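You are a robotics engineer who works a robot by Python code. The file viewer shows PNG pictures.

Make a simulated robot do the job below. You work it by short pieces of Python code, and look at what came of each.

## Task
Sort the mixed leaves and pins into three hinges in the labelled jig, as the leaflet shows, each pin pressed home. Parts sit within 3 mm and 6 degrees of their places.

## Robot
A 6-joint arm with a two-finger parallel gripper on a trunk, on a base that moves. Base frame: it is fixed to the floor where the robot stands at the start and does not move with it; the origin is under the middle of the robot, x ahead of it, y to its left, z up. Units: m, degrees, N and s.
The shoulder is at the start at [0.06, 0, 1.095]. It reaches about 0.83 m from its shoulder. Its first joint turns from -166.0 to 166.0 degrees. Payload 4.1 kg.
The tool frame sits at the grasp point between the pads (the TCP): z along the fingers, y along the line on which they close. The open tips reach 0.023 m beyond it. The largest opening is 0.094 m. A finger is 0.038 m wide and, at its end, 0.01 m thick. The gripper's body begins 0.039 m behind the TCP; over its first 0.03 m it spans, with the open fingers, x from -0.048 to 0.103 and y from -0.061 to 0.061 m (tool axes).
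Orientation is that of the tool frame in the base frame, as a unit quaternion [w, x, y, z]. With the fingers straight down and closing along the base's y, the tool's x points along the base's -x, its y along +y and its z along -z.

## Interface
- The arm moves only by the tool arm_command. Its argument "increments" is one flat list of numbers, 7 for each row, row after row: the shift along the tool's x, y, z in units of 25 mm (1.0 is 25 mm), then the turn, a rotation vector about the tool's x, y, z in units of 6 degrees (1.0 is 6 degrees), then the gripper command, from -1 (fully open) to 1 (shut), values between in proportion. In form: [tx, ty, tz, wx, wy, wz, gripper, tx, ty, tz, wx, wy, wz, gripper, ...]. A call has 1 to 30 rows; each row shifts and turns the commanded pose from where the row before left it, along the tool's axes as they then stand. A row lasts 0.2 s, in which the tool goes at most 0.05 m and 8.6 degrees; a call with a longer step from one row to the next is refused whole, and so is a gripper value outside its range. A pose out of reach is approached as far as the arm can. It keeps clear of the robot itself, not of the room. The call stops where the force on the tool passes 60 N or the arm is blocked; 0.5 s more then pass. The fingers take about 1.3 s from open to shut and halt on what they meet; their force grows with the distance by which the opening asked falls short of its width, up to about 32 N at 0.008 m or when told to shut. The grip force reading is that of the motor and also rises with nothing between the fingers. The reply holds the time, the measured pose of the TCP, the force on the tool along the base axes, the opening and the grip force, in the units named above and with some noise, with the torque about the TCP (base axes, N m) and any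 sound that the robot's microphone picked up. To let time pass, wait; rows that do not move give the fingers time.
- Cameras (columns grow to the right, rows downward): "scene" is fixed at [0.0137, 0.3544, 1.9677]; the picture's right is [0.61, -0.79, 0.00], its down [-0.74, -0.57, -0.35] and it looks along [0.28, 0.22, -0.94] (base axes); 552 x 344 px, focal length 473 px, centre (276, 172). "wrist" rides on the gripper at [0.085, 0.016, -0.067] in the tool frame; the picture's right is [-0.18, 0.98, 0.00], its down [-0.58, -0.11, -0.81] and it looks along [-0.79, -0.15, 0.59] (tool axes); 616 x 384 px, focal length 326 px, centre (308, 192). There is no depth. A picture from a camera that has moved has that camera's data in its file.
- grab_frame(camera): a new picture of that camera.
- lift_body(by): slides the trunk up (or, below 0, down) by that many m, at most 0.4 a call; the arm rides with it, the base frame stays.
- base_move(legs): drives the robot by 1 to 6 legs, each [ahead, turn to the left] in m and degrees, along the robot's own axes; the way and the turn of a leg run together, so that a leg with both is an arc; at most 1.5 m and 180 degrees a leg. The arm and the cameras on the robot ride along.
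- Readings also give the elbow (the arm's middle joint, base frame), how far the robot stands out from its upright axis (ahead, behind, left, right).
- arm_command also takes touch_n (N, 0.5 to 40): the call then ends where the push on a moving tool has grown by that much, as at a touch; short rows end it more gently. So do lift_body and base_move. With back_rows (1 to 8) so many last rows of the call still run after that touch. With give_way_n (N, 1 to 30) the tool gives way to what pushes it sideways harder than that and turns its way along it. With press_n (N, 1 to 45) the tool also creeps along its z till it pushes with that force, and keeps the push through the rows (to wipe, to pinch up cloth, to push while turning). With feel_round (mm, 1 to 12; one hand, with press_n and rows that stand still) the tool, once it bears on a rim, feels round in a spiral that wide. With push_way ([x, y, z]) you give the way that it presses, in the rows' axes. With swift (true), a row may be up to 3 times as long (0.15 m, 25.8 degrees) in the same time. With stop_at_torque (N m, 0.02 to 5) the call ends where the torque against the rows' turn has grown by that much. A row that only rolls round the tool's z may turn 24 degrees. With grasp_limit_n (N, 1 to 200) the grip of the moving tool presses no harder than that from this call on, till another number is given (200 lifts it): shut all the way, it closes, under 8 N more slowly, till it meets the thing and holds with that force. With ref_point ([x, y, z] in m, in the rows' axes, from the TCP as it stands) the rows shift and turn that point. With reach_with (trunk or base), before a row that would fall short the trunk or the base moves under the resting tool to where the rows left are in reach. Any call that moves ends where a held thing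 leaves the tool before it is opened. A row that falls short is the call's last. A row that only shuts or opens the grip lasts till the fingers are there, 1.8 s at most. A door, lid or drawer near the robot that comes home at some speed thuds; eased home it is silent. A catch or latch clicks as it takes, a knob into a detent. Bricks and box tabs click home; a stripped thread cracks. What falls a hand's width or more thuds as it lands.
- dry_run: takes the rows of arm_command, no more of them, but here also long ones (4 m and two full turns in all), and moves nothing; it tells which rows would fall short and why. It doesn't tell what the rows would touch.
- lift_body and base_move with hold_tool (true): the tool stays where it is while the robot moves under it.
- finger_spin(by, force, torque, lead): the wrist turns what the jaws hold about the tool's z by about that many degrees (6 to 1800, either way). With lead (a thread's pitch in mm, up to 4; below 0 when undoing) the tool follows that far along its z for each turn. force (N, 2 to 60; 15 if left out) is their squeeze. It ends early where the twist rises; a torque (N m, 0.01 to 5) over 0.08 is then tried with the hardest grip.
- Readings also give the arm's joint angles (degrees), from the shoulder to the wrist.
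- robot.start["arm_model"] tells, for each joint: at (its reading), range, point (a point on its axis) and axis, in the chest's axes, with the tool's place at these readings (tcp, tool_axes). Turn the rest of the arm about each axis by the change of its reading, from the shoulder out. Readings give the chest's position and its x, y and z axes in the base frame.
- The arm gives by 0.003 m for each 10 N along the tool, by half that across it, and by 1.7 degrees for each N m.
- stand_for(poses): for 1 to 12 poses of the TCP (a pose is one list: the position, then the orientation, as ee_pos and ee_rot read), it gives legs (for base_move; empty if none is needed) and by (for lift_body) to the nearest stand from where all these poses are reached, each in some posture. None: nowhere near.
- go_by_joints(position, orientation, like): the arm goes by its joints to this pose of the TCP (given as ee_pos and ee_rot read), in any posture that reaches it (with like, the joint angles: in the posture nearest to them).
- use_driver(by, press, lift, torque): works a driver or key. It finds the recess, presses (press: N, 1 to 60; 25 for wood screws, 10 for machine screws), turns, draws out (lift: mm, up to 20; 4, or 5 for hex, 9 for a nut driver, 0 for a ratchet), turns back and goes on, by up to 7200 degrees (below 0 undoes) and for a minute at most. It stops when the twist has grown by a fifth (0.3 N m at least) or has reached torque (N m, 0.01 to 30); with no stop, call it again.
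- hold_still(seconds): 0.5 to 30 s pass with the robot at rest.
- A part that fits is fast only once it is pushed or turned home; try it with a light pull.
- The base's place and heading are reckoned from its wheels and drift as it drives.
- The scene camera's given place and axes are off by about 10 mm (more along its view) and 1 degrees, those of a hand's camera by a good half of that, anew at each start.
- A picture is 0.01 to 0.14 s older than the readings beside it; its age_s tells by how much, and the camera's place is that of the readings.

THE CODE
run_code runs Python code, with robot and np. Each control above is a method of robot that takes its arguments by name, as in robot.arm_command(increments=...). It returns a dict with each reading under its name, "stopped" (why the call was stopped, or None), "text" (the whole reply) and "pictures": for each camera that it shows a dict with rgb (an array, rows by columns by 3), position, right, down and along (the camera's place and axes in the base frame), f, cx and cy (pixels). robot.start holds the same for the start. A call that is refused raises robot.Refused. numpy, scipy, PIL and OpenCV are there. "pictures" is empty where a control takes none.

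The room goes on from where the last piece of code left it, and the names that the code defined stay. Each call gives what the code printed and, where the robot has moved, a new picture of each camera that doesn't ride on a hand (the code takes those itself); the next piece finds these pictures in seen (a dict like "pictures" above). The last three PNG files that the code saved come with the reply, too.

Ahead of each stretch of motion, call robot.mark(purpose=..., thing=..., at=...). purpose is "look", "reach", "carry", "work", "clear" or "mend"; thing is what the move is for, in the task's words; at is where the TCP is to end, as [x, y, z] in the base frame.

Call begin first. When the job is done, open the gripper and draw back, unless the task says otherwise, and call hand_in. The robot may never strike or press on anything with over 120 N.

Request:
begin()

```text
The code runs in /workdir/runs/start0.
time: 0.0
ee_pos: [0.0993, 0.418, 1.0675]
ee_rot: [0.0, 0.0, 1.0, 0.0]
force: [-0.1, 0.4, 0.3]
torque: [-0.02, 0.0, 0.0]
width: 0.0937
grasp_force: 0.2
joint angles: [-84.5, 14.5, 0.0, 106.7, 0.0, 58.8, 84.6]
elbow: [0.0733, 0.1132, 1.3867]
trunk travel left (down, up): [-0.525, 0.065]
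robot x, y, heading: [-0.0016, -0.003, -0.1]
stands out: [0.259, 0.259, 0.479, 0.268]
chest position: [0.0003, 0.0002, 1.0953]
chest axes: [[1.0, 0.0, 0.0], [0.0, 1.0, -0.0002], [0.0, 0.0002, 1.0]]
at 0 s; pictures: scene
```

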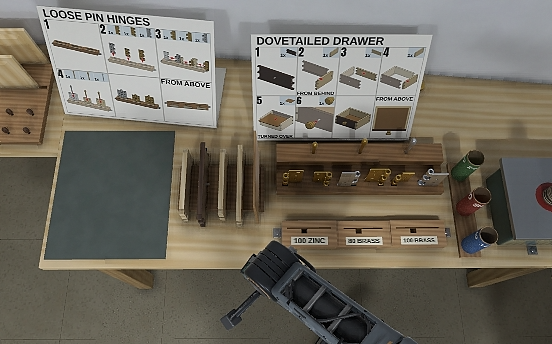

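```python
from PIL import Image
import cv2, json
print({k:(v if k not in('pictures',) else None) for k,v in robot.start.items()})
r=robot.grab_frame(camera='scene')
p=r['pictures']['scene']; print({k:v for k,v in p.items() if k!='rgb'})
im=Image.fromarray(p['rgb']); im.resize((1656,1032),Image.LANCZOS).save('s0.png')
r=robot.grab_frame(camera='wrist')
p=r['pictures']['wrist']; print({k:v for k,v in p.items() if k!='rgb'})
Image.fromarray(p['rgb']).resize((1232,768),Image.LANCZOS).save('w0.png')
```

```text
{'stopped': None, 'text': 'time: 0.0\nee_pos: [0.0993, 0.418, 1.0675]\nee_rot: [0.0, 0.0, 1.0, 0.0]\nforce: [-0.1, 0.4, 0.3]\ntorque: [-0.02, 0.0, 0.0]\nwidth: 0.0937\ngrasp_force: 0.2\njoint angles: [-84.5, 14.5, 0.0, 106.7, 0.0, 58.8, 84.6]\nelbow: [0.0733, 0.1132, 1.3867]\ntrunk travel left (down, up): [-0.525, 0.065]\nrobot x, y, heading: [-0.0016, -0.003, -0.1]\nstands out: [0.259, 0.259, 0.479, 0.268]\nchest position: [0.0003, 0.0002, 1.0953]\nchest axes: [[1.0, 0.0, 0.0], [0.0, 1.0, -0.0002], [0.0, 0.0002, 1.0]]', 'time': 0.0, 'ee_pos': [0.0993, 0.418, 1.0675], 'ee_rot': [0.0, 0.0, 1.0, 0.0], 'force': [-0.1, 0.4, 0.3], 'torque': [-0.02, 0.0, 0.0], 'width': 0.0937, 'grasp_force': 0.2, 'joint angles': [-84.5, 14.5, 0.0, 106.7, 0.0, 58.8, 84.6], 'elbow': [0.0733, 0.1132, 1.3867], 'trunk travel left (down, up)': [-0.525, 0.065], 'robot x, y, heading': [-0.0016, -0.003, -0.1], 'stands out': [0.259, 0.259, 0.479, 0.268], 'chest position': [0.0003, 0.0002, 1.0953], 'chest axes': [[1.0, 0.0, 0.0], [0.0, 1.0, -0.0002], [0.0, 0.0002, 1.0]], 'pictures': None, 'arm_model': {'at': [-84.55, 14.48, 0.0, 106.68, 0.0, 58.84, 84.55], 'range': [[-164.0, 164.0], [-84.0, 118.0], [0.0, 0.0], [2.0, 147.0], [-164.0, 164.0], [-115.0, 115.0], [-172.0, 172.0]], 'point': [[0.06, -0.0001,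 -0.1608], [0.06, -0.0002, 0.0001], [0.0623, 0.0231, 0.0907], [0.0708, 0.1124, 0.2933], [0.0813, 0.2229, 0.2685], [0.1, 0.418, 0.15], [0.1, 0.418, 0.08]], 'axis': [[0.0, 0.0002, -1.0], [-0.9955, 0.095, 0.0001], [0.0, 0.0, 0.0], [-0.9955, 0.095, 0.0001], [0.0813, 0.8519, -0.5173], [-0.9955, 0.095, 0.0], [0.0, 0.0002, -1.0]], 'slides': [False, False, False, False, False, False, False], 'tcp': [0.1, 0.4181, -0.027], 'tool_axes': [[-1.0, 0.0, 0.0], [0.0, 1.0, 0.0002], [0.0, 0.0002, -1.0]]}}
{'position': array([0.0137, 0.3544, 1.9677]), 'right': array([ 0.6106, -0.792 ,  0.    ]), 'down': array([-0.7407, -0.571 , -0.3539]), 'along': array([ 0.2803,  0.2161, -0.9353]), 'f': 472.6, 'cx': 276.0, 'cy': 172.0, 'age_s': 0.109}
{'position': array([0.017 , 0.4345, 1.1355]), 'right': array([ 0.1845,  0.9828, -0.001 ]), 'down': array([ 0.5812, -0.1082,  0.8065]), 'along': array([ 0.7926, -0.1494, -0.5911]), 'f': 326.0, 'cx': 308.0, 'cy': 192.0, 'age_s': 0.034}
at 0 s; pictures: s0.png, w0.png
```

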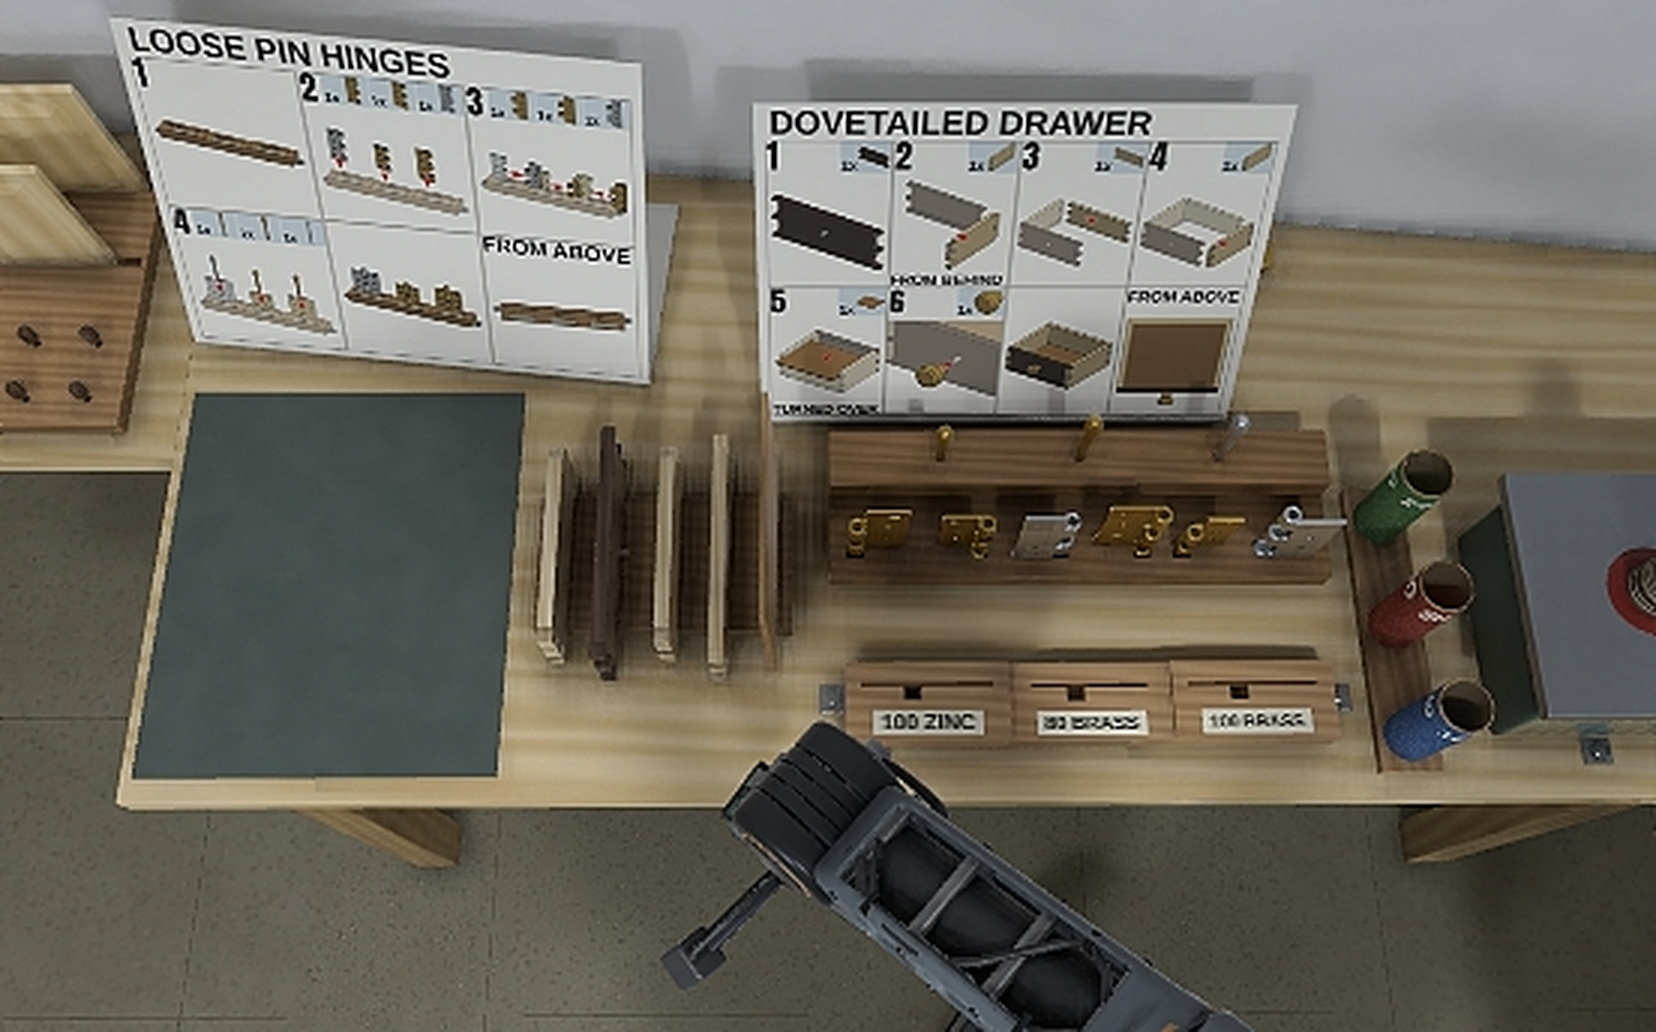

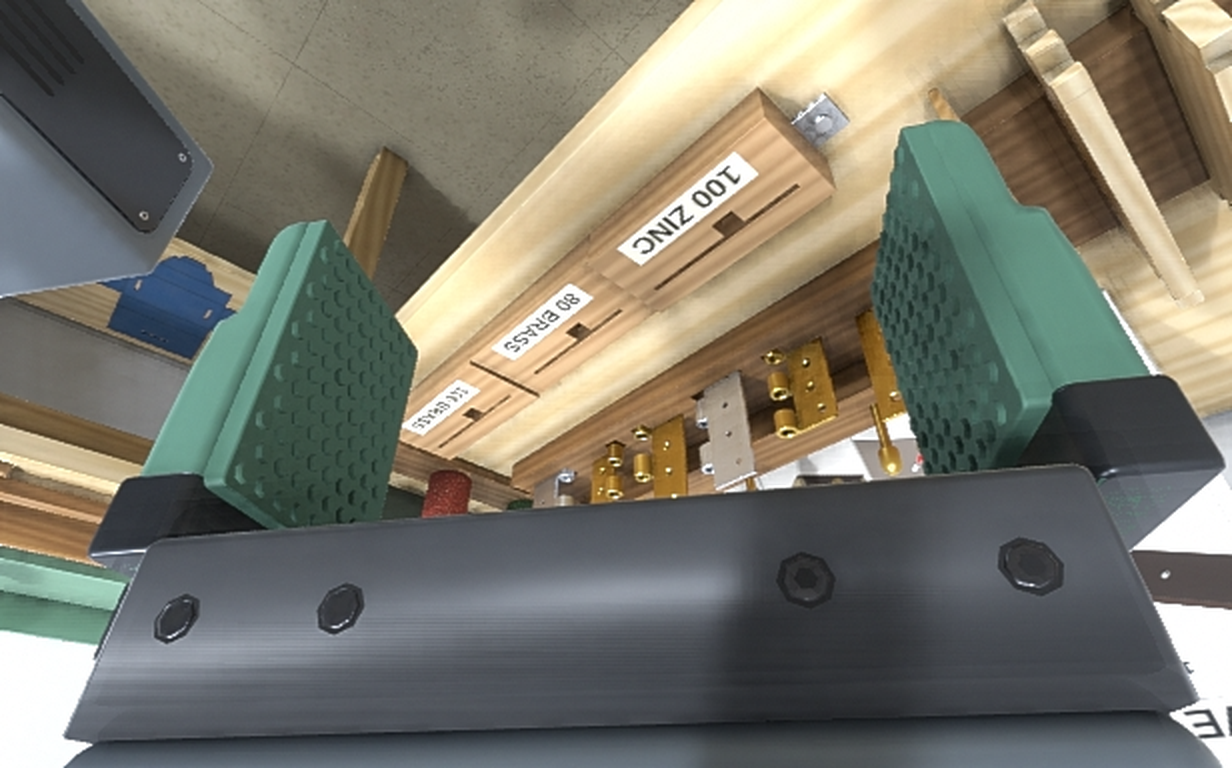

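```python
def avg(cam,n=8):
    fr=[robot.grab_frame(camera=cam)['pictures'][cam] for i in range(n)]
    p=dict(fr[-1]); p['rgb']=np.mean([f['rgb'].astype(float) for f in fr],0).clip(0,255).astype(np.uint8)
    for k in('position','right','down','along'): p[k]=np.mean([f[k] for f in fr],0)
    return p
def crop(p,box,s,name):
    im=Image.fromarray(p['rgb'] if isinstance(p,dict) else p).crop(box)
    im=im.resize((int(im.width*s),int(im.height*s)),Image.BICUBIC); im.save(name); return im
S0=avg('scene',10); W0=avg('wrist',6)
crop(S0,(30,0,230,135),8,'a.png')
crop(S0,(265,130,465,255),8,'b.png')
crop(W0,(190,30,480,270),5,'c.png')
```

```text
at 0 s; pictures: a.png, b.png, c.png
```

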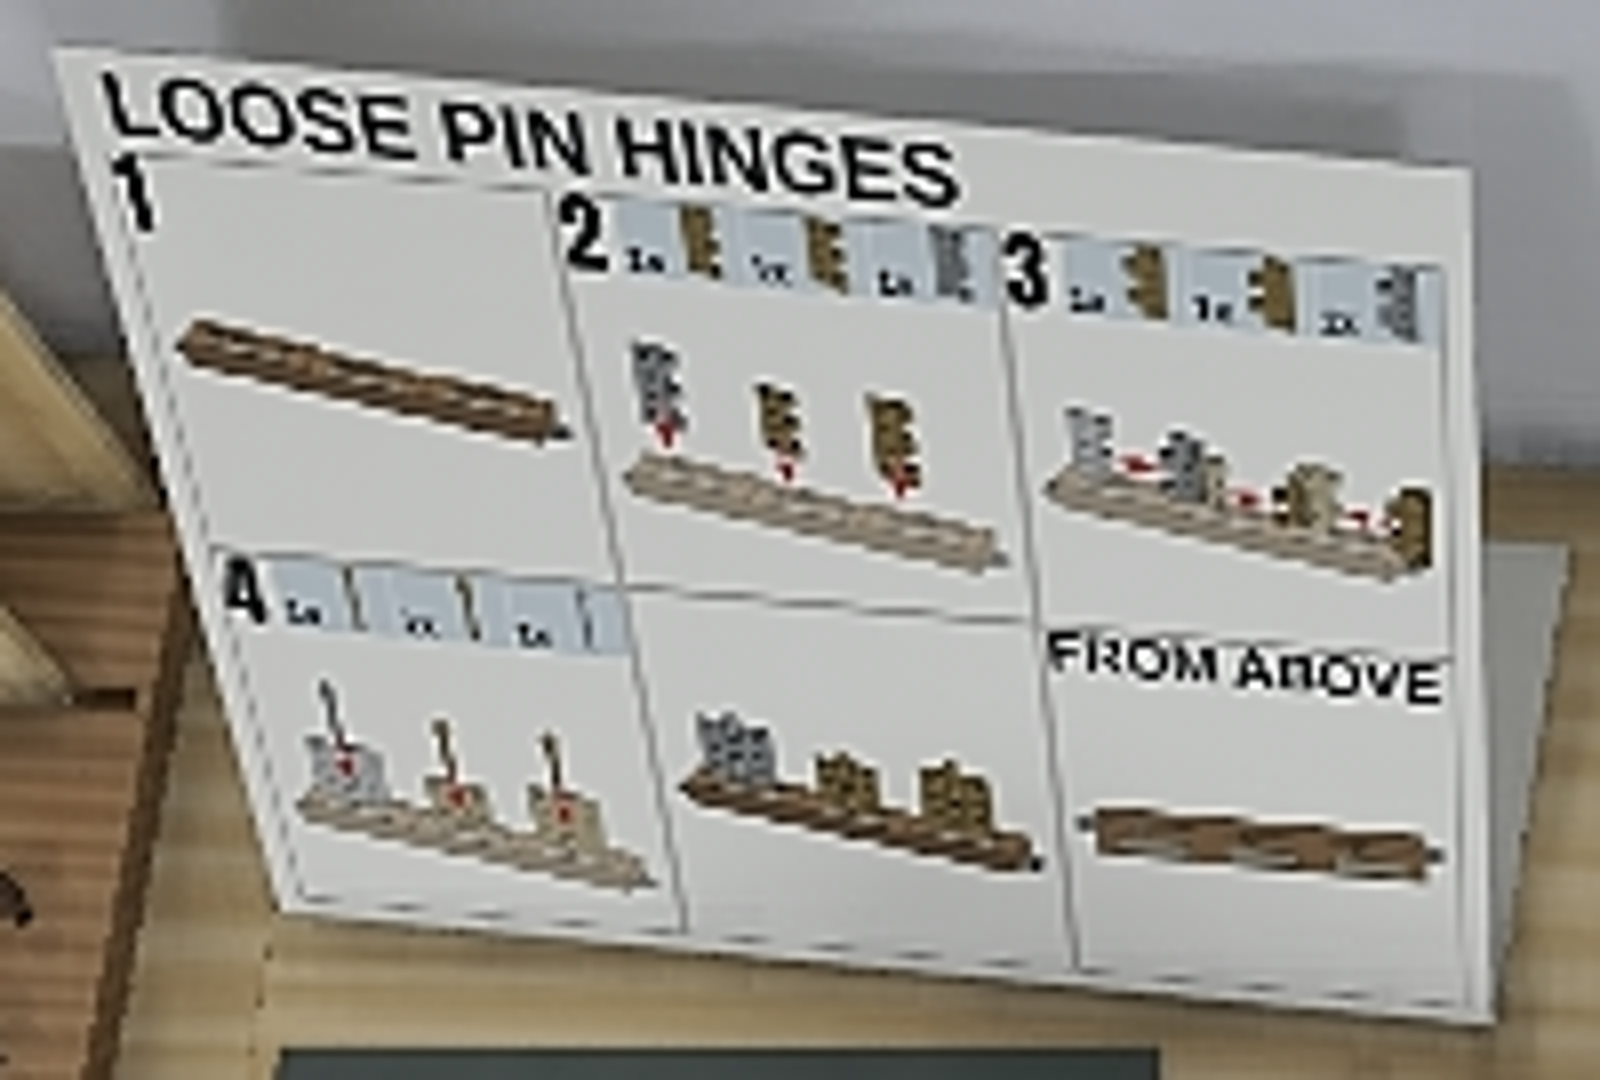

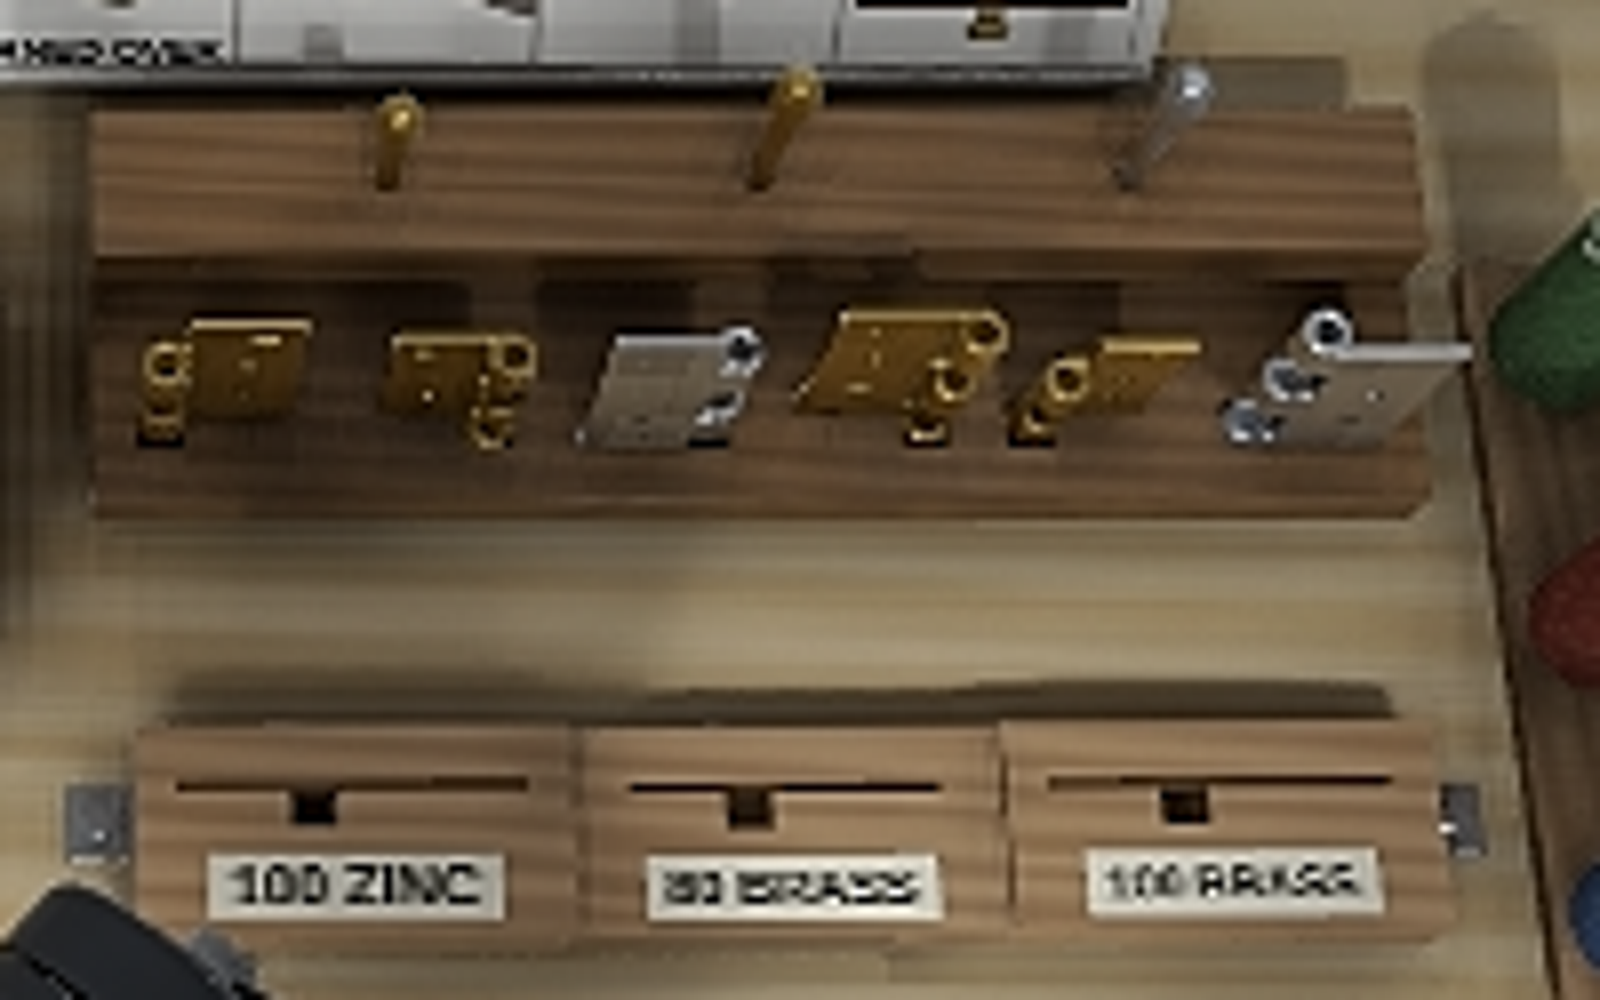

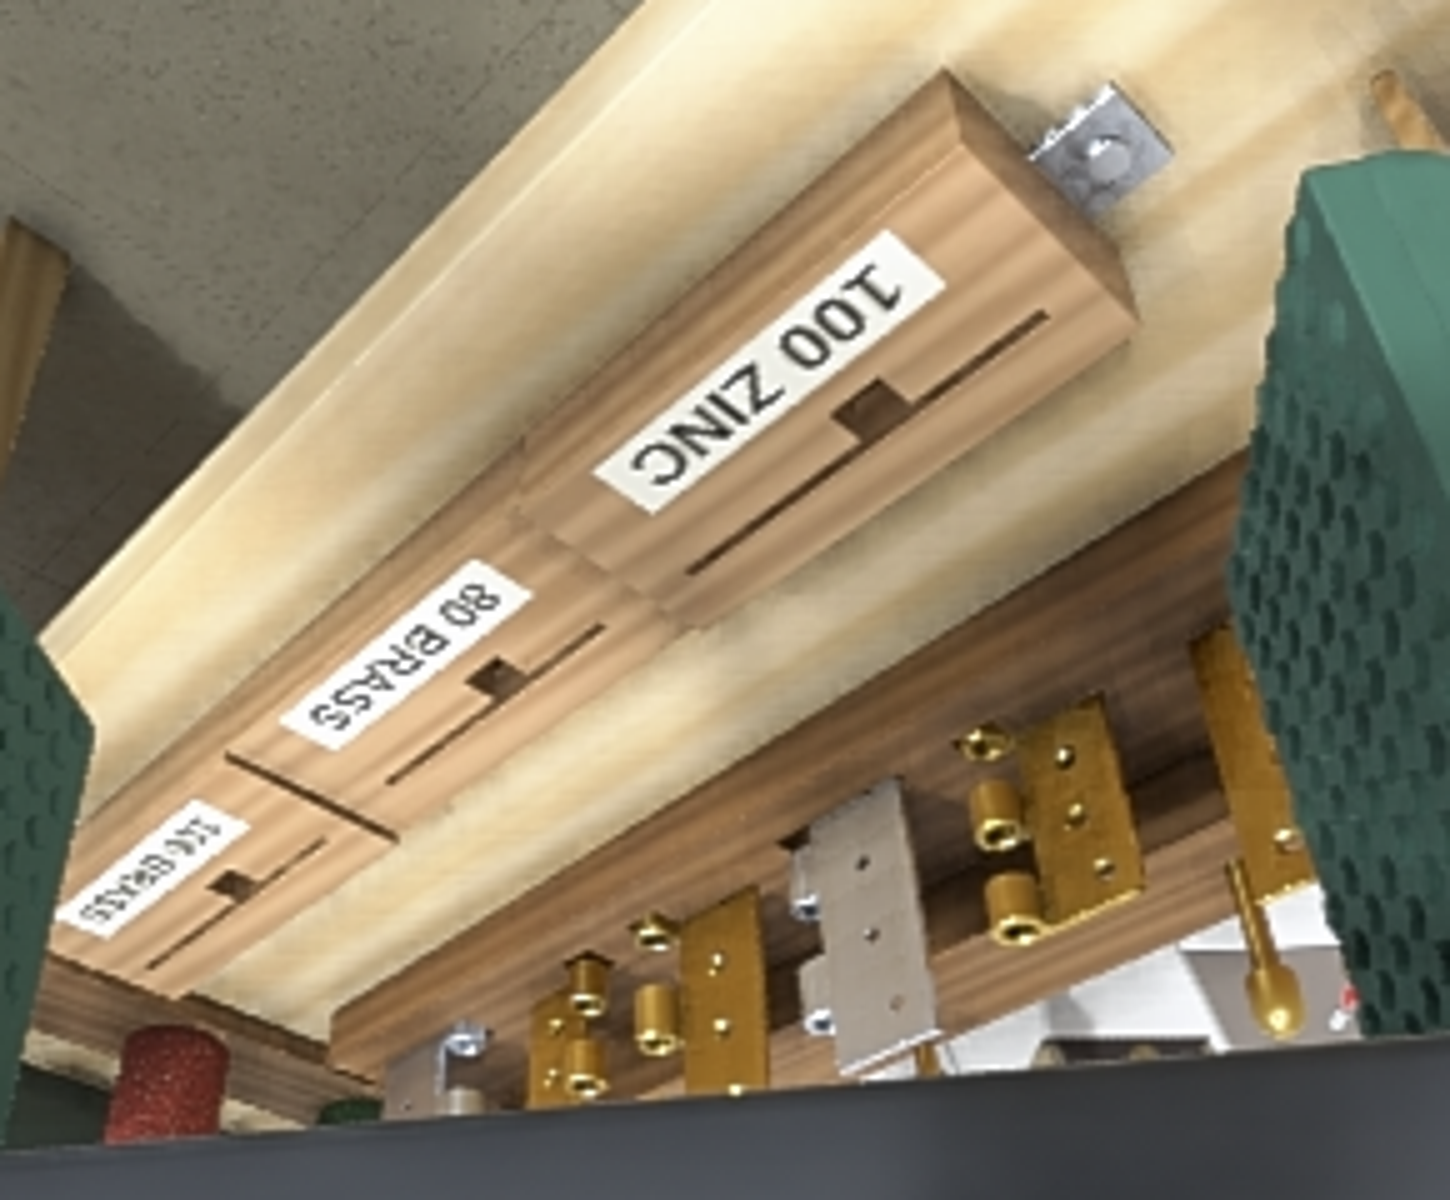

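```python
from scipy.spatial.transform import Rotation as Rot
from scipy.optimize import least_squares
def ray(p,px):
    d=p['along']+p['right']*(px[0]-p['cx'])/p['f']+p['down']*(px[1]-p['cy'])/p['f']
    return np.array(p['position'],float),d/np.linalg.norm(d)
def tri(obs):
    A=np.zeros((3,3));b=np.zeros(3)
    for p,px in obs:
        o,d=ray(p,px);M=np.eye(3)-np.outer(d,d);A+=M;b+=M@o
    X=np.linalg.solve(A,b)
    return X,[np.linalg.norm(np.cross(X-ray(p,px)[0],ray(p,px)[1])) for p,px in obs]
def onz(p,px,z):
    o,d=ray(p,px);return o+d*(z-o[2])/d[2]
def proj(p,X):
    d=np.asarray(X)-p['position'];z=d@p['along']
    return np.stack([p['cx']+p['f']*(d@p['right'])/z,p['cy']+p['f']*(d@p['down'])/z],-1)
sb=lambda x,y:(265+x/8,130+y/8)
wc=lambda x,y:(190+x/5,30+y/5)
F={'z_lab_fl':((208,920),(888,230)),'z_lab_bl':((208,855),(946,285)),'z_lab_br':((505,855),(652,516)),'z_lab_fr':((503,920),(592,471)),
'b80_lab_fl':((647,921),(478,559)),'b80_lab_bl':((647,856),(533,595)),'b80_lab_br':((942,856),(334,750)),'b80_lab_fr':((944,921),(279,720)),
'b100_lab_fl':((1089,914),(198,799)),'b100_lab_bl':((1087,849),(251,825)),'b100_lab_br':((1380,849),(106,940)),
'z_slot_l':((176,785),(1046,314)),'z_slot_r':((528,785),(689,573)),'b80_slot_l':((630,788),(603,626)),'b80_slot_r':((942,788),(388,783)),
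'b100_slot_l':((1048,781),(325,841)),'b100_slot_r':((1392,780),(147,968)),
'L2_top_kn':((512,355),(1018,930)),'L2_top_l':((393,340),(1142,888)),'pin80':((398,115),(1276,1012)),'L3_top_l':((615,341),(940,1032)),'L3_kn':((740,348),(820,1018)),
'tab_fl':((66,860),(1112,83)),'tab_bl':((68,785),(1174,155)),'L5_kn':((1068,378),(586,1082))}
U=np.array([0.6106,-0.792,0]);V=np.array([0.792,0.6106,0])
for k,(a,b) in F.items():
    X,e=tri([(S0,sb(*a)),(W0,wc(*b))]); print(k,X.round(4),'uv',round(X@U,4),round(X@V,4),np.round(e,4))
```

```text
z_lab_fl [0.2235 0.4642 0.844 ] uv -0.2311 0.4605 [0.0068 0.0068]
z_lab_bl [0.2401 0.4761 0.8422] uv -0.2305 0.4808 [0.007 0.007]
z_lab_br [0.2921 0.4049 0.8465] uv -0.1424 0.4786 [0.0071 0.0071]
z_lab_fr [0.2748 0.3937 0.8477] uv -0.144 0.458 [0.0074 0.0074]
b80_lab_fl [0.301  0.3597 0.845 ] uv -0.1011 0.458 [0.0074 0.0074]
b80_lab_bl [0.318  0.3705 0.843 ] uv -0.0992 0.4781 [0.0078 0.0078]
b80_lab_br [0.3714 0.3    0.8431] uv -0.0109 0.4773 [0.0081 0.0081]
b80_lab_fr [0.3546 0.2891 0.8439] uv -0.0124 0.4573 [0.0079 0.0079]
b100_lab_fl [0.3808 0.2558 0.8484] uv 0.03 0.4578 [0.0085 0.0085]
b100_lab_bl [0.3978 0.2663 0.8472] uv 0.032 0.4777 [0.0088 0.0088]
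b100_lab_br [0.4502 0.1966 0.8491] uv 0.1191 0.4766 [0.0093 0.0093]
z_slot_l [0.2525 0.4973 0.8402] uv -0.2397 0.5036 [0.0068 0.0068]
z_slot_r [0.3145 0.4114 0.845 ] uv -0.1339 0.5003 [0.0076 0.0076]
b80_slot_l [0.3326 0.3863 0.8428] uv -0.1029 0.4994 [0.0079 0.0079]
b80_slot_r [0.3893 0.3112 0.8431] uv -0.0088 0.4983 [0.0082 0.0082]
b100_slot_l [0.4084 0.2866 0.8482] uv 0.0223 0.4984 [0.009 0.009]
b100_slot_r [0.4704 0.2037 0.8491] uv 0.1259 0.4969 [0.0103 0.0103]
L2_top_kn [0.4061 0.4873 0.9021] uv -0.138 0.6192 [0.0085 0.0085]
L2_top_l [0.3885 0.5182 0.9032] uv -0.1732 0.6241 [0.0086 0.0086]
pin80 [0.4466 0.5583 0.9115] uv -0.1695 0.6946 [0.0092 0.0092]
L3_top_l [0.4199 0.4633 0.9237] uv -0.1106 0.6154 [0.0081 0.0081]
L3_kn [0.4488 0.4327 0.9011] uv -0.0687 0.6197 [0.0102 0.0102]
tab_fl [0.2197 0.5145 0.809 ] uv -0.2733 0.4881 [0.0066 0.0066]
tab_bl [0.2393 0.5289 0.8085] uv -0.2728 0.5125 [0.0065 0.0065]
L5_kn [0.5063 0.3505 0.8865] uv 0.0315 0.615 [0.0094 0.0094]
at 0 s; pictures: none, as the robot has not moved
```

```python
crop(S0,(430,130,552,270),8,'a.png')
crop(S0,(165,110,300,250),8,'b.png')
uv=lambda X:np.array([X@U,X@V,X[2]]).round(4)
for n,px,z in [('edge l',(45,268),.808),('edge r',(545,267),.808),('leaflet bl',(257,141),.808),('leaflet br',(409,140),.808),('green',(459,174),.825),('red',(464,208),.825),('blue',(470,246),.825)]:
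    print(n,uv(onz(S0,px,z)))
def quat(yawx):
    a=np.radians(yawx);x=np.array([np.cos(a),np.sin(a),0]);z=np.array([0,0,-1.]);y=np.cross(z,x)
    q=Rot.from_matrix(np.c_[x,y,z]).as_quat();return [q[3],q[0],q[1],q[2]]
P=lambda u,v,z:(u*U+v*V+np.array([0,0,z]))
poses=[list(P(u,v,z))+quat(a) for u,v,z in [(-.17,.69,.9),(-.17,.69,1.02),(.06,.69,1.04),(-.23,.62,1.0),(-.22,.5,.9),(.12,.5,.9)] for a in(127.6,307.6)]
print(robot.stand_for(poses=poses))
```

```text
edge l [-0.8352  0.416   0.808 ]
edge r [0.3836 0.4185 0.808 ]
leaflet bl [-0.3234  0.7553  0.808 ]
leaflet br [0.0858 0.7582 0.808 ]
green [0.2001 0.6542 0.825 ]
red [0.2001 0.563  0.825 ]
blue [0.2012 0.4666 0.825 ]
{'stopped': None, 'text': 'legs: [[0.0, 63.4], [0.1677, 0.0], [0.0, -63.4]]\nby: 0.0', 'legs': [[0.0, 63.4], [0.1677, 0.0], [0.0, -63.4]], 'by': 0.0, 'pictures': {}}
at 0 s; pictures: scene, a.png, b.png
```

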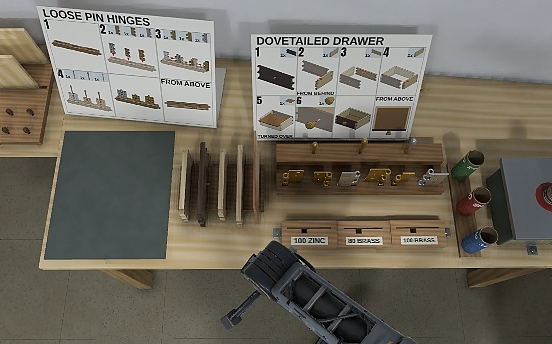

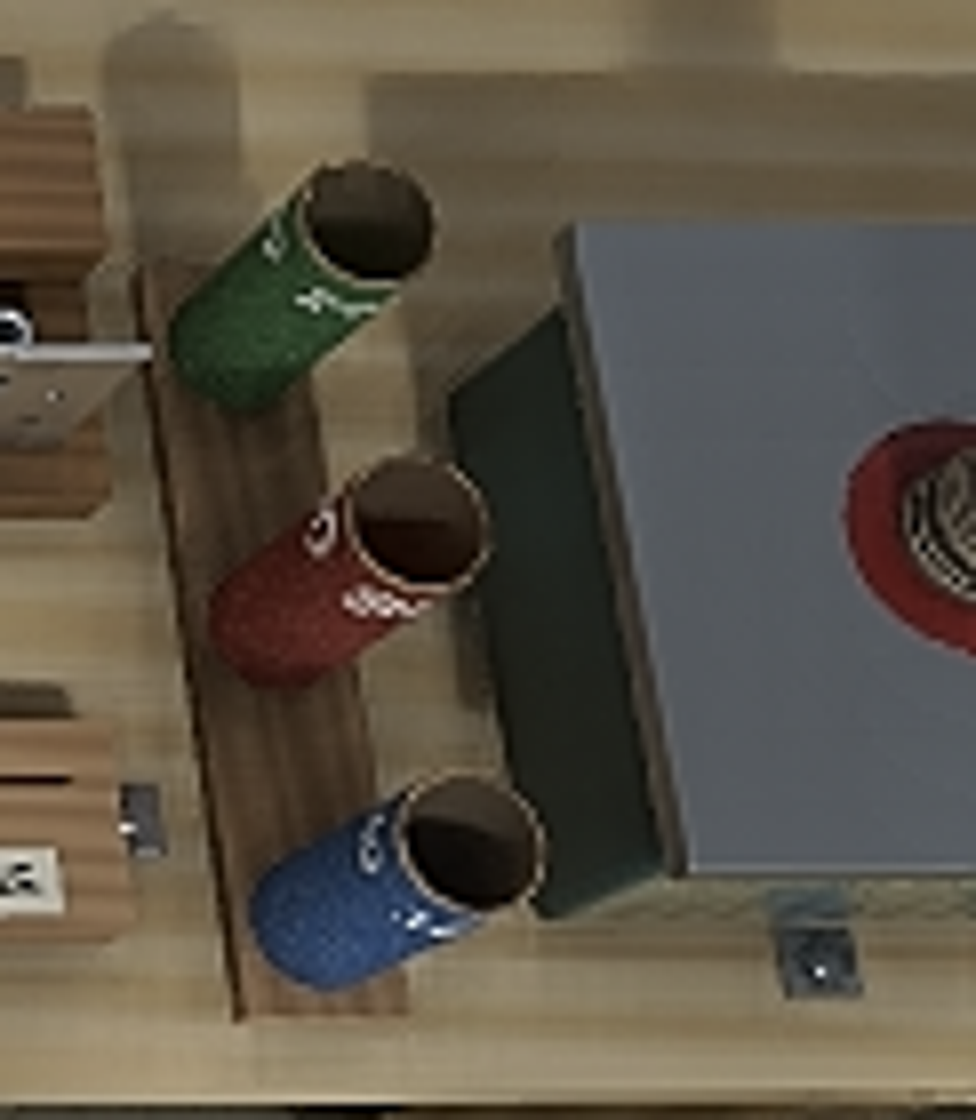

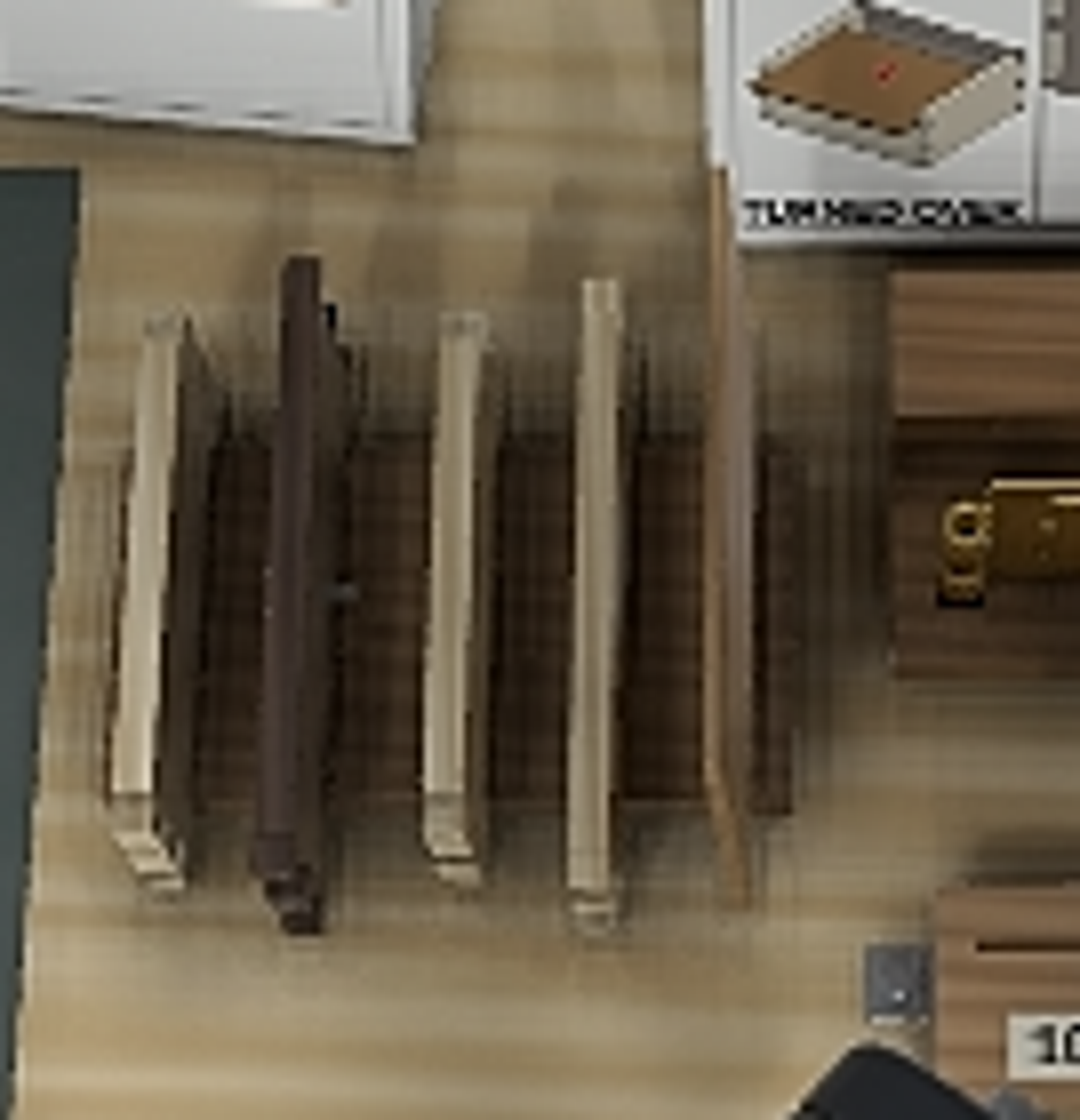

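```python
def height(p,base,top,zb):
    B=onz(p,base,zb)
    zs=np.arange(zb,zb+.3,.001);e=[np.linalg.norm(proj(p,[B[0],B[1],z])-top) for z in zs]
    return uv(B),zs[np.argmin(e)].round(3),np.min(e).round(2)
ta=lambda x,y:np.array([430+x/8,130+y/8]);tb=lambda x,y:np.array([165+x/8,110+y/8])
print(height(S0,ta(235,350),ta(368,222),.825),height(S0,ta(275,625),ta(418,522),.825),height(S0,ta(318,925),ta(470,842),.825))
print('board',height(S0,tb(740,905),tb(712,775),.815))
print('side',height(S0,tb(595,930),tb(590,890),.815))
for z in(.9,.95,1.0,1.05):print(z,uv(onz(S0,(251,35),z)),uv(onz(S0,(432,35),z)))
for n,b,t in [('p80',(386,188),(398,115)),('p100',(758,188),(798,90)),('pz',(1128,186),(1190,85))]:
    print(n,height(S0,np.array(sb(*b)),np.array(sb(*t)),.86))
```

```text
(array([0.2011, 0.6549, 0.825 ]), np.float64(0.933), np.float64(0.06)) (array([0.201 , 0.5626, 0.825 ]), np.float64(0.933), np.float64(0.54)) (array([0.2007, 0.4675, 0.825 ]), np.float64(0.935), np.float64(0.06))
board (array([-0.3187,  0.5265,  0.815 ]), np.float64(0.959), np.float64(1.13))
side (array([-0.3639,  0.5185,  0.815 ]), np.float64(0.861), np.float64(0.81))
0.9 [-0.3401  1.0287  0.9   ] [0.151  1.0287 0.9   ]
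0.95 [-0.337   0.9912  0.95  ] [0.1312 0.9912 0.95  ]
1.0 [-0.3338  0.9537  1.    ] [0.1113 0.9537 1.    ]
1.05 [-0.3306  0.9161  1.05  ] [0.0915 0.9161 1.05  ]
p80 (array([-0.1776,  0.6968,  0.86  ]), np.float64(0.917), np.float64(0.23))
p100 (array([-0.0593,  0.6968,  0.86  ]), np.float64(0.935), np.float64(0.19))
pz (array([0.0585, 0.6974, 0.86  ]), np.float64(0.936), np.float64(0.47))
at 0 s; pictures: none, as the robot has not moved
```

```python
robot.mark(purpose='reach',thing='hinge leaves in the rack',at=[0.0993,0.418,1.0675])
r=robot.base_move(legs=[[0.115,42]],hold_tool=True)
print(r['text'])
```

```text
time: 6.5
ee_pos: [0.0986, 0.4168, 1.0679]
ee_rot: [0.0, 0.0, 1.0, 0.0]
force: [-0.8, 0.0, -0.3]
torque: [0.0, -0.03, 0.01]
width: 0.0937
grasp_force: 0.0
joint angles: [-56.3, 1.3, 0.0, 123.3, 0.1, 55.3, 98.2]
elbow: [0.1409, 0.1234, 1.4046]
trunk travel left (down, up): [-0.525, 0.065]
robot x, y, heading: [0.102, 0.0384, 42.1]
stands out: [0.305, 0.263, 0.383, 0.268]
chest position: [0.1042, 0.0391, 1.0939]
chest axes: [[0.7439, 0.6683, -0.0001], [-0.6683, 0.7439, -0.0001], [0.0, 0.0001, 1.0]]
at 7 s; pictures: scene
```

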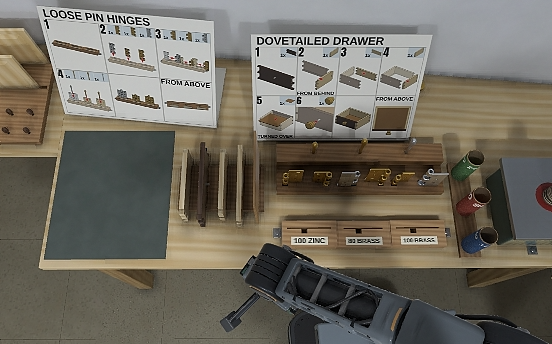

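```python
rs=[robot.grab_frame(camera='wrist') for i in range(12)]
print(rs[0].keys()); print(rs[0]['text'])
for r in rs:
    p=r['pictures']['wrist'];print(p['position'],p['right'],p['along'],r.get('ee_pos'),r.get('ee_rot'))
W1=avg('wrist',8)
crop(W1,(0,0,616,384),2.5,'a.png')
```

```text
dict_keys(['stopped', 'text', 'taken', 'pictures'])
taken
[0.0139 0.4329 1.1363] [ 1.830e-01  9.831e-01 -3.000e-04] [ 0.7923 -0.1477 -0.5919] None None
[0.0139 0.4329 1.1363] [ 1.830e-01  9.831e-01 -3.000e-04] [ 0.7923 -0.1477 -0.5919] None None
[0.0139 0.4329 1.1363] [ 1.830e-01  9.831e-01 -3.000e-04] [ 0.7923 -0.1477 -0.5919] None None
[0.0139 0.4329 1.1363] [ 1.830e-01  9.831e-01 -3.000e-04] [ 0.7923 -0.1477 -0.5919] None None
[0.0139 0.4329 1.1363] [ 1.830e-01  9.831e-01 -3.000e-04] [ 0.7923 -0.1477 -0.5919] None None
[0.0139 0.4329 1.1363] [ 1.830e-01  9.831e-01 -3.000e-04] [ 0.7923 -0.1477 -0.5919] None None
[0.0139 0.4329 1.1363] [ 1.830e-01  9.831e-01 -3.000e-04] [ 0.7923 -0.1477 -0.5919] None None
[0.0139 0.4329 1.1363] [ 1.830e-01  9.831e-01 -3.000e-04] [ 0.7923 -0.1477 -0.5919] None None
[0.0139 0.4329 1.1363] [ 1.830e-01  9.831e-01 -3.000e-04] [ 0.7923 -0.1477 -0.5919] None None
[0.0139 0.4329 1.1363] [ 1.830e-01  9.831e-01 -3.000e-04] [ 0.7923 -0.1477 -0.5919] None None
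[0.0139 0.4329 1.1363] [ 1.830e-01  9.831e-01 -3.000e-04] [ 0.7923 -0.1477 -0.5919] None None
[0.0139 0.4329 1.1363] [ 1.830e-01  9.831e-01 -3.000e-04] [ 0.7923 -0.1477 -0.5919] None None
at 7 s; pictures: a.png
```

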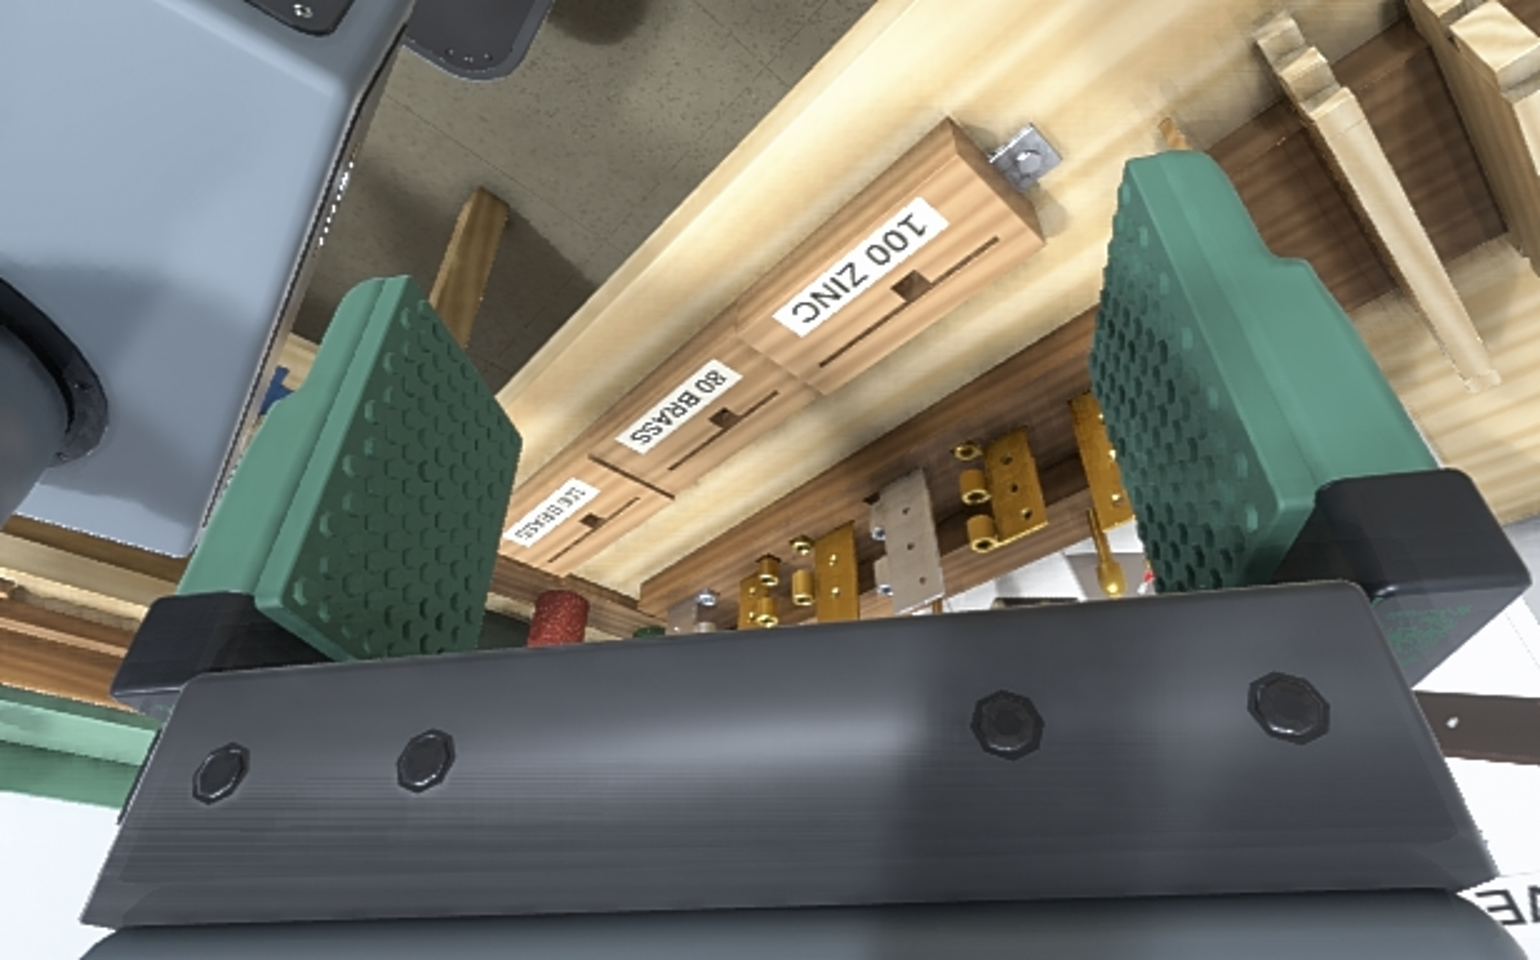

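```python
Z=np.array([0,0,1.])
def Ryaw(a):
    a=np.radians(a);x=np.array([np.cos(a),np.sin(a),0]);z=-Z;return np.c_[x,np.cross(z,x),z]
def q2R(q): return Rot.from_quat([q[1],q[2],q[3],q[0]]).as_matrix()
cmd={'p':np.array([0.0993,0.4175,1.0677]),'R':Ryaw(180),'g':-1.0}
g_of=lambda w:float(np.clip(1-2*w/0.094,-1,1))
LOG=[]
def rows_to(path):
    # path: list of (p,R,g) absolute, one per row
    p,R=cmd['p'].copy(),cmd['R'].copy();rows=[]
    for p2,R2,g in path:
        rows+=list(R.T@(p2-p)/0.025)+list(np.degrees(Rot.from_matrix(R.T@R2).as_rotvec())/6)+[g]
        p,R=p2,R2
    return [float(x) for x in rows]
def seg(p0,R0,g0,p1,R1,g1,vmax=0.03,wmax=8,n=None):
    rv=Rot.from_matrix(R0.T@R1).as_rotvec()
    if n is None: n=max(1,int(np.ceil(max(np.linalg.norm(p1-p0)/vmax,np.degrees(np.linalg.norm(rv))/wmax)-1e-6)))
    return [(p0+(p1-p0)*t,R0@Rot.from_rotvec(rv*t).as_matrix(),g0+(g1-g0)*t) for t in np.arange(1,n+1)/n]
def show(r):
    global last
    last=r;LOG.append(r)
    p=np.array(r['ee_pos']);R=q2R(r['ee_rot']);f=np.array(r['force'])
    print('t',r['time'],'stop',r['stopped'],'uvz',uv(p),'err mm',(uv(p-cmd['p'])*1000).round(1),'rot err',uv(np.degrees(Rot.from_matrix(R@cmd['R'].T).as_rotvec())).round(2),'F',uv(f).round(1),'T',uv(np.array(r['torque'])).round(2),'w',r['width'],'gf',r['grasp_force'],[ (k,r[k]) for k in r if 'sound' in k or 'heard' in k])
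def run(path,**kw):
    r=robot.arm_command(increments=rows_to(path),**kw)
    cmd['p'],cmd['R'],cmd['g']=path[-1][0].copy(),path[-1][1].copy(),path[-1][2]
    show(r);return r
def go(p,R=None,g=None,vmax=0.03,n=None,**kw):
    R=cmd['R'] if R is None else R;g=cmd['g'] if g is None else g
    return run(seg(cmd['p'],cmd['R'],cmd['g'],np.asarray(p,float),R,g,vmax=vmax,n=n),**kw)
VIEWS={}
def view(name,n=6):
    p=avg('wrist',n);p['cmd_p']=cmd['p'].copy();p['cmd_R']=cmd['R'].copy();p['r']=last;VIEWS[name]=p
    R=q2R(last['ee_rot']);print(name,'cam in tool',(R.T@(p['position']-np.array(last['ee_pos']))).round(4),(R.T@p['right']).round(4),(R.T@p['along']).round(4))
    return p
last=robot.start; last=dict(ee_pos=[0.0986,0.4168,1.0679],ee_rot=[0,0,1,0],width=.0937); view('v1')
print(W0['position'])
robot.mark(purpose='reach',thing='three-knuckle 100 brass leaf',at=list(P(-0.025,0.625,0.925)))
r=go(P(-0.16,0.46,1.04),Ryaw(222))
print(r['text'])
p=view('v2');crop(p,(0,0,616,384),2.5,'a.png')
```

```text
v1 cam in tool [ 0.0847  0.0161 -0.0684] [-1.830e-01  9.831e-01  3.000e-04] [-0.7923 -0.1477  0.5919]
[0.017  0.4345 1.1355]
t 8.2 stop None uvz [-0.1585  0.4599  1.0379] err mm [ 1.5 -0.2 -2.1] rot err [0.1  0.33 0.09] F [-1.   0.2 -0.2] T [ 0.02 -0.   -0.01] w 0.0937 gf 0.1 []
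time: 8.2
ee_pos: [0.2674, 0.4063, 1.0379]
ee_rot: [0.0, -0.359, 0.933, 0.003]
force: [-0.4, 0.9, -0.2]
torque: [0.01, -0.02, -0.01]
width: 0.0937
grasp_force: 0.1
joint angles: [-28.1, 5.2, 0.0, 124.3, 0.5, 50.3, 27.5]
elbow: [0.1669, 0.1396, 1.401]
joints allow a turn about the tool's z of: [140.0, -200.0]
trunk travel left (down, up): [-0.525, 0.065]
robot x, y, heading: [0.102, 0.0384, 42.1]
stands out: [0.422, 0.263, 0.293, 0.268]
chest position: [0.104, 0.039, 1.0939]
chest axes: [[0.7446, 0.6675, 0.0001], [-0.6675, 0.7446, -0.0002], [-0.0002, 0.0, 1.0]]
v2 cam in tool [ 0.0851  0.0178 -0.068 ] [-1.836e-01  9.830e-01  1.000e-04] [-0.791  -0.1478  0.5937]
at 8 s; pictures: scene, a.png
```

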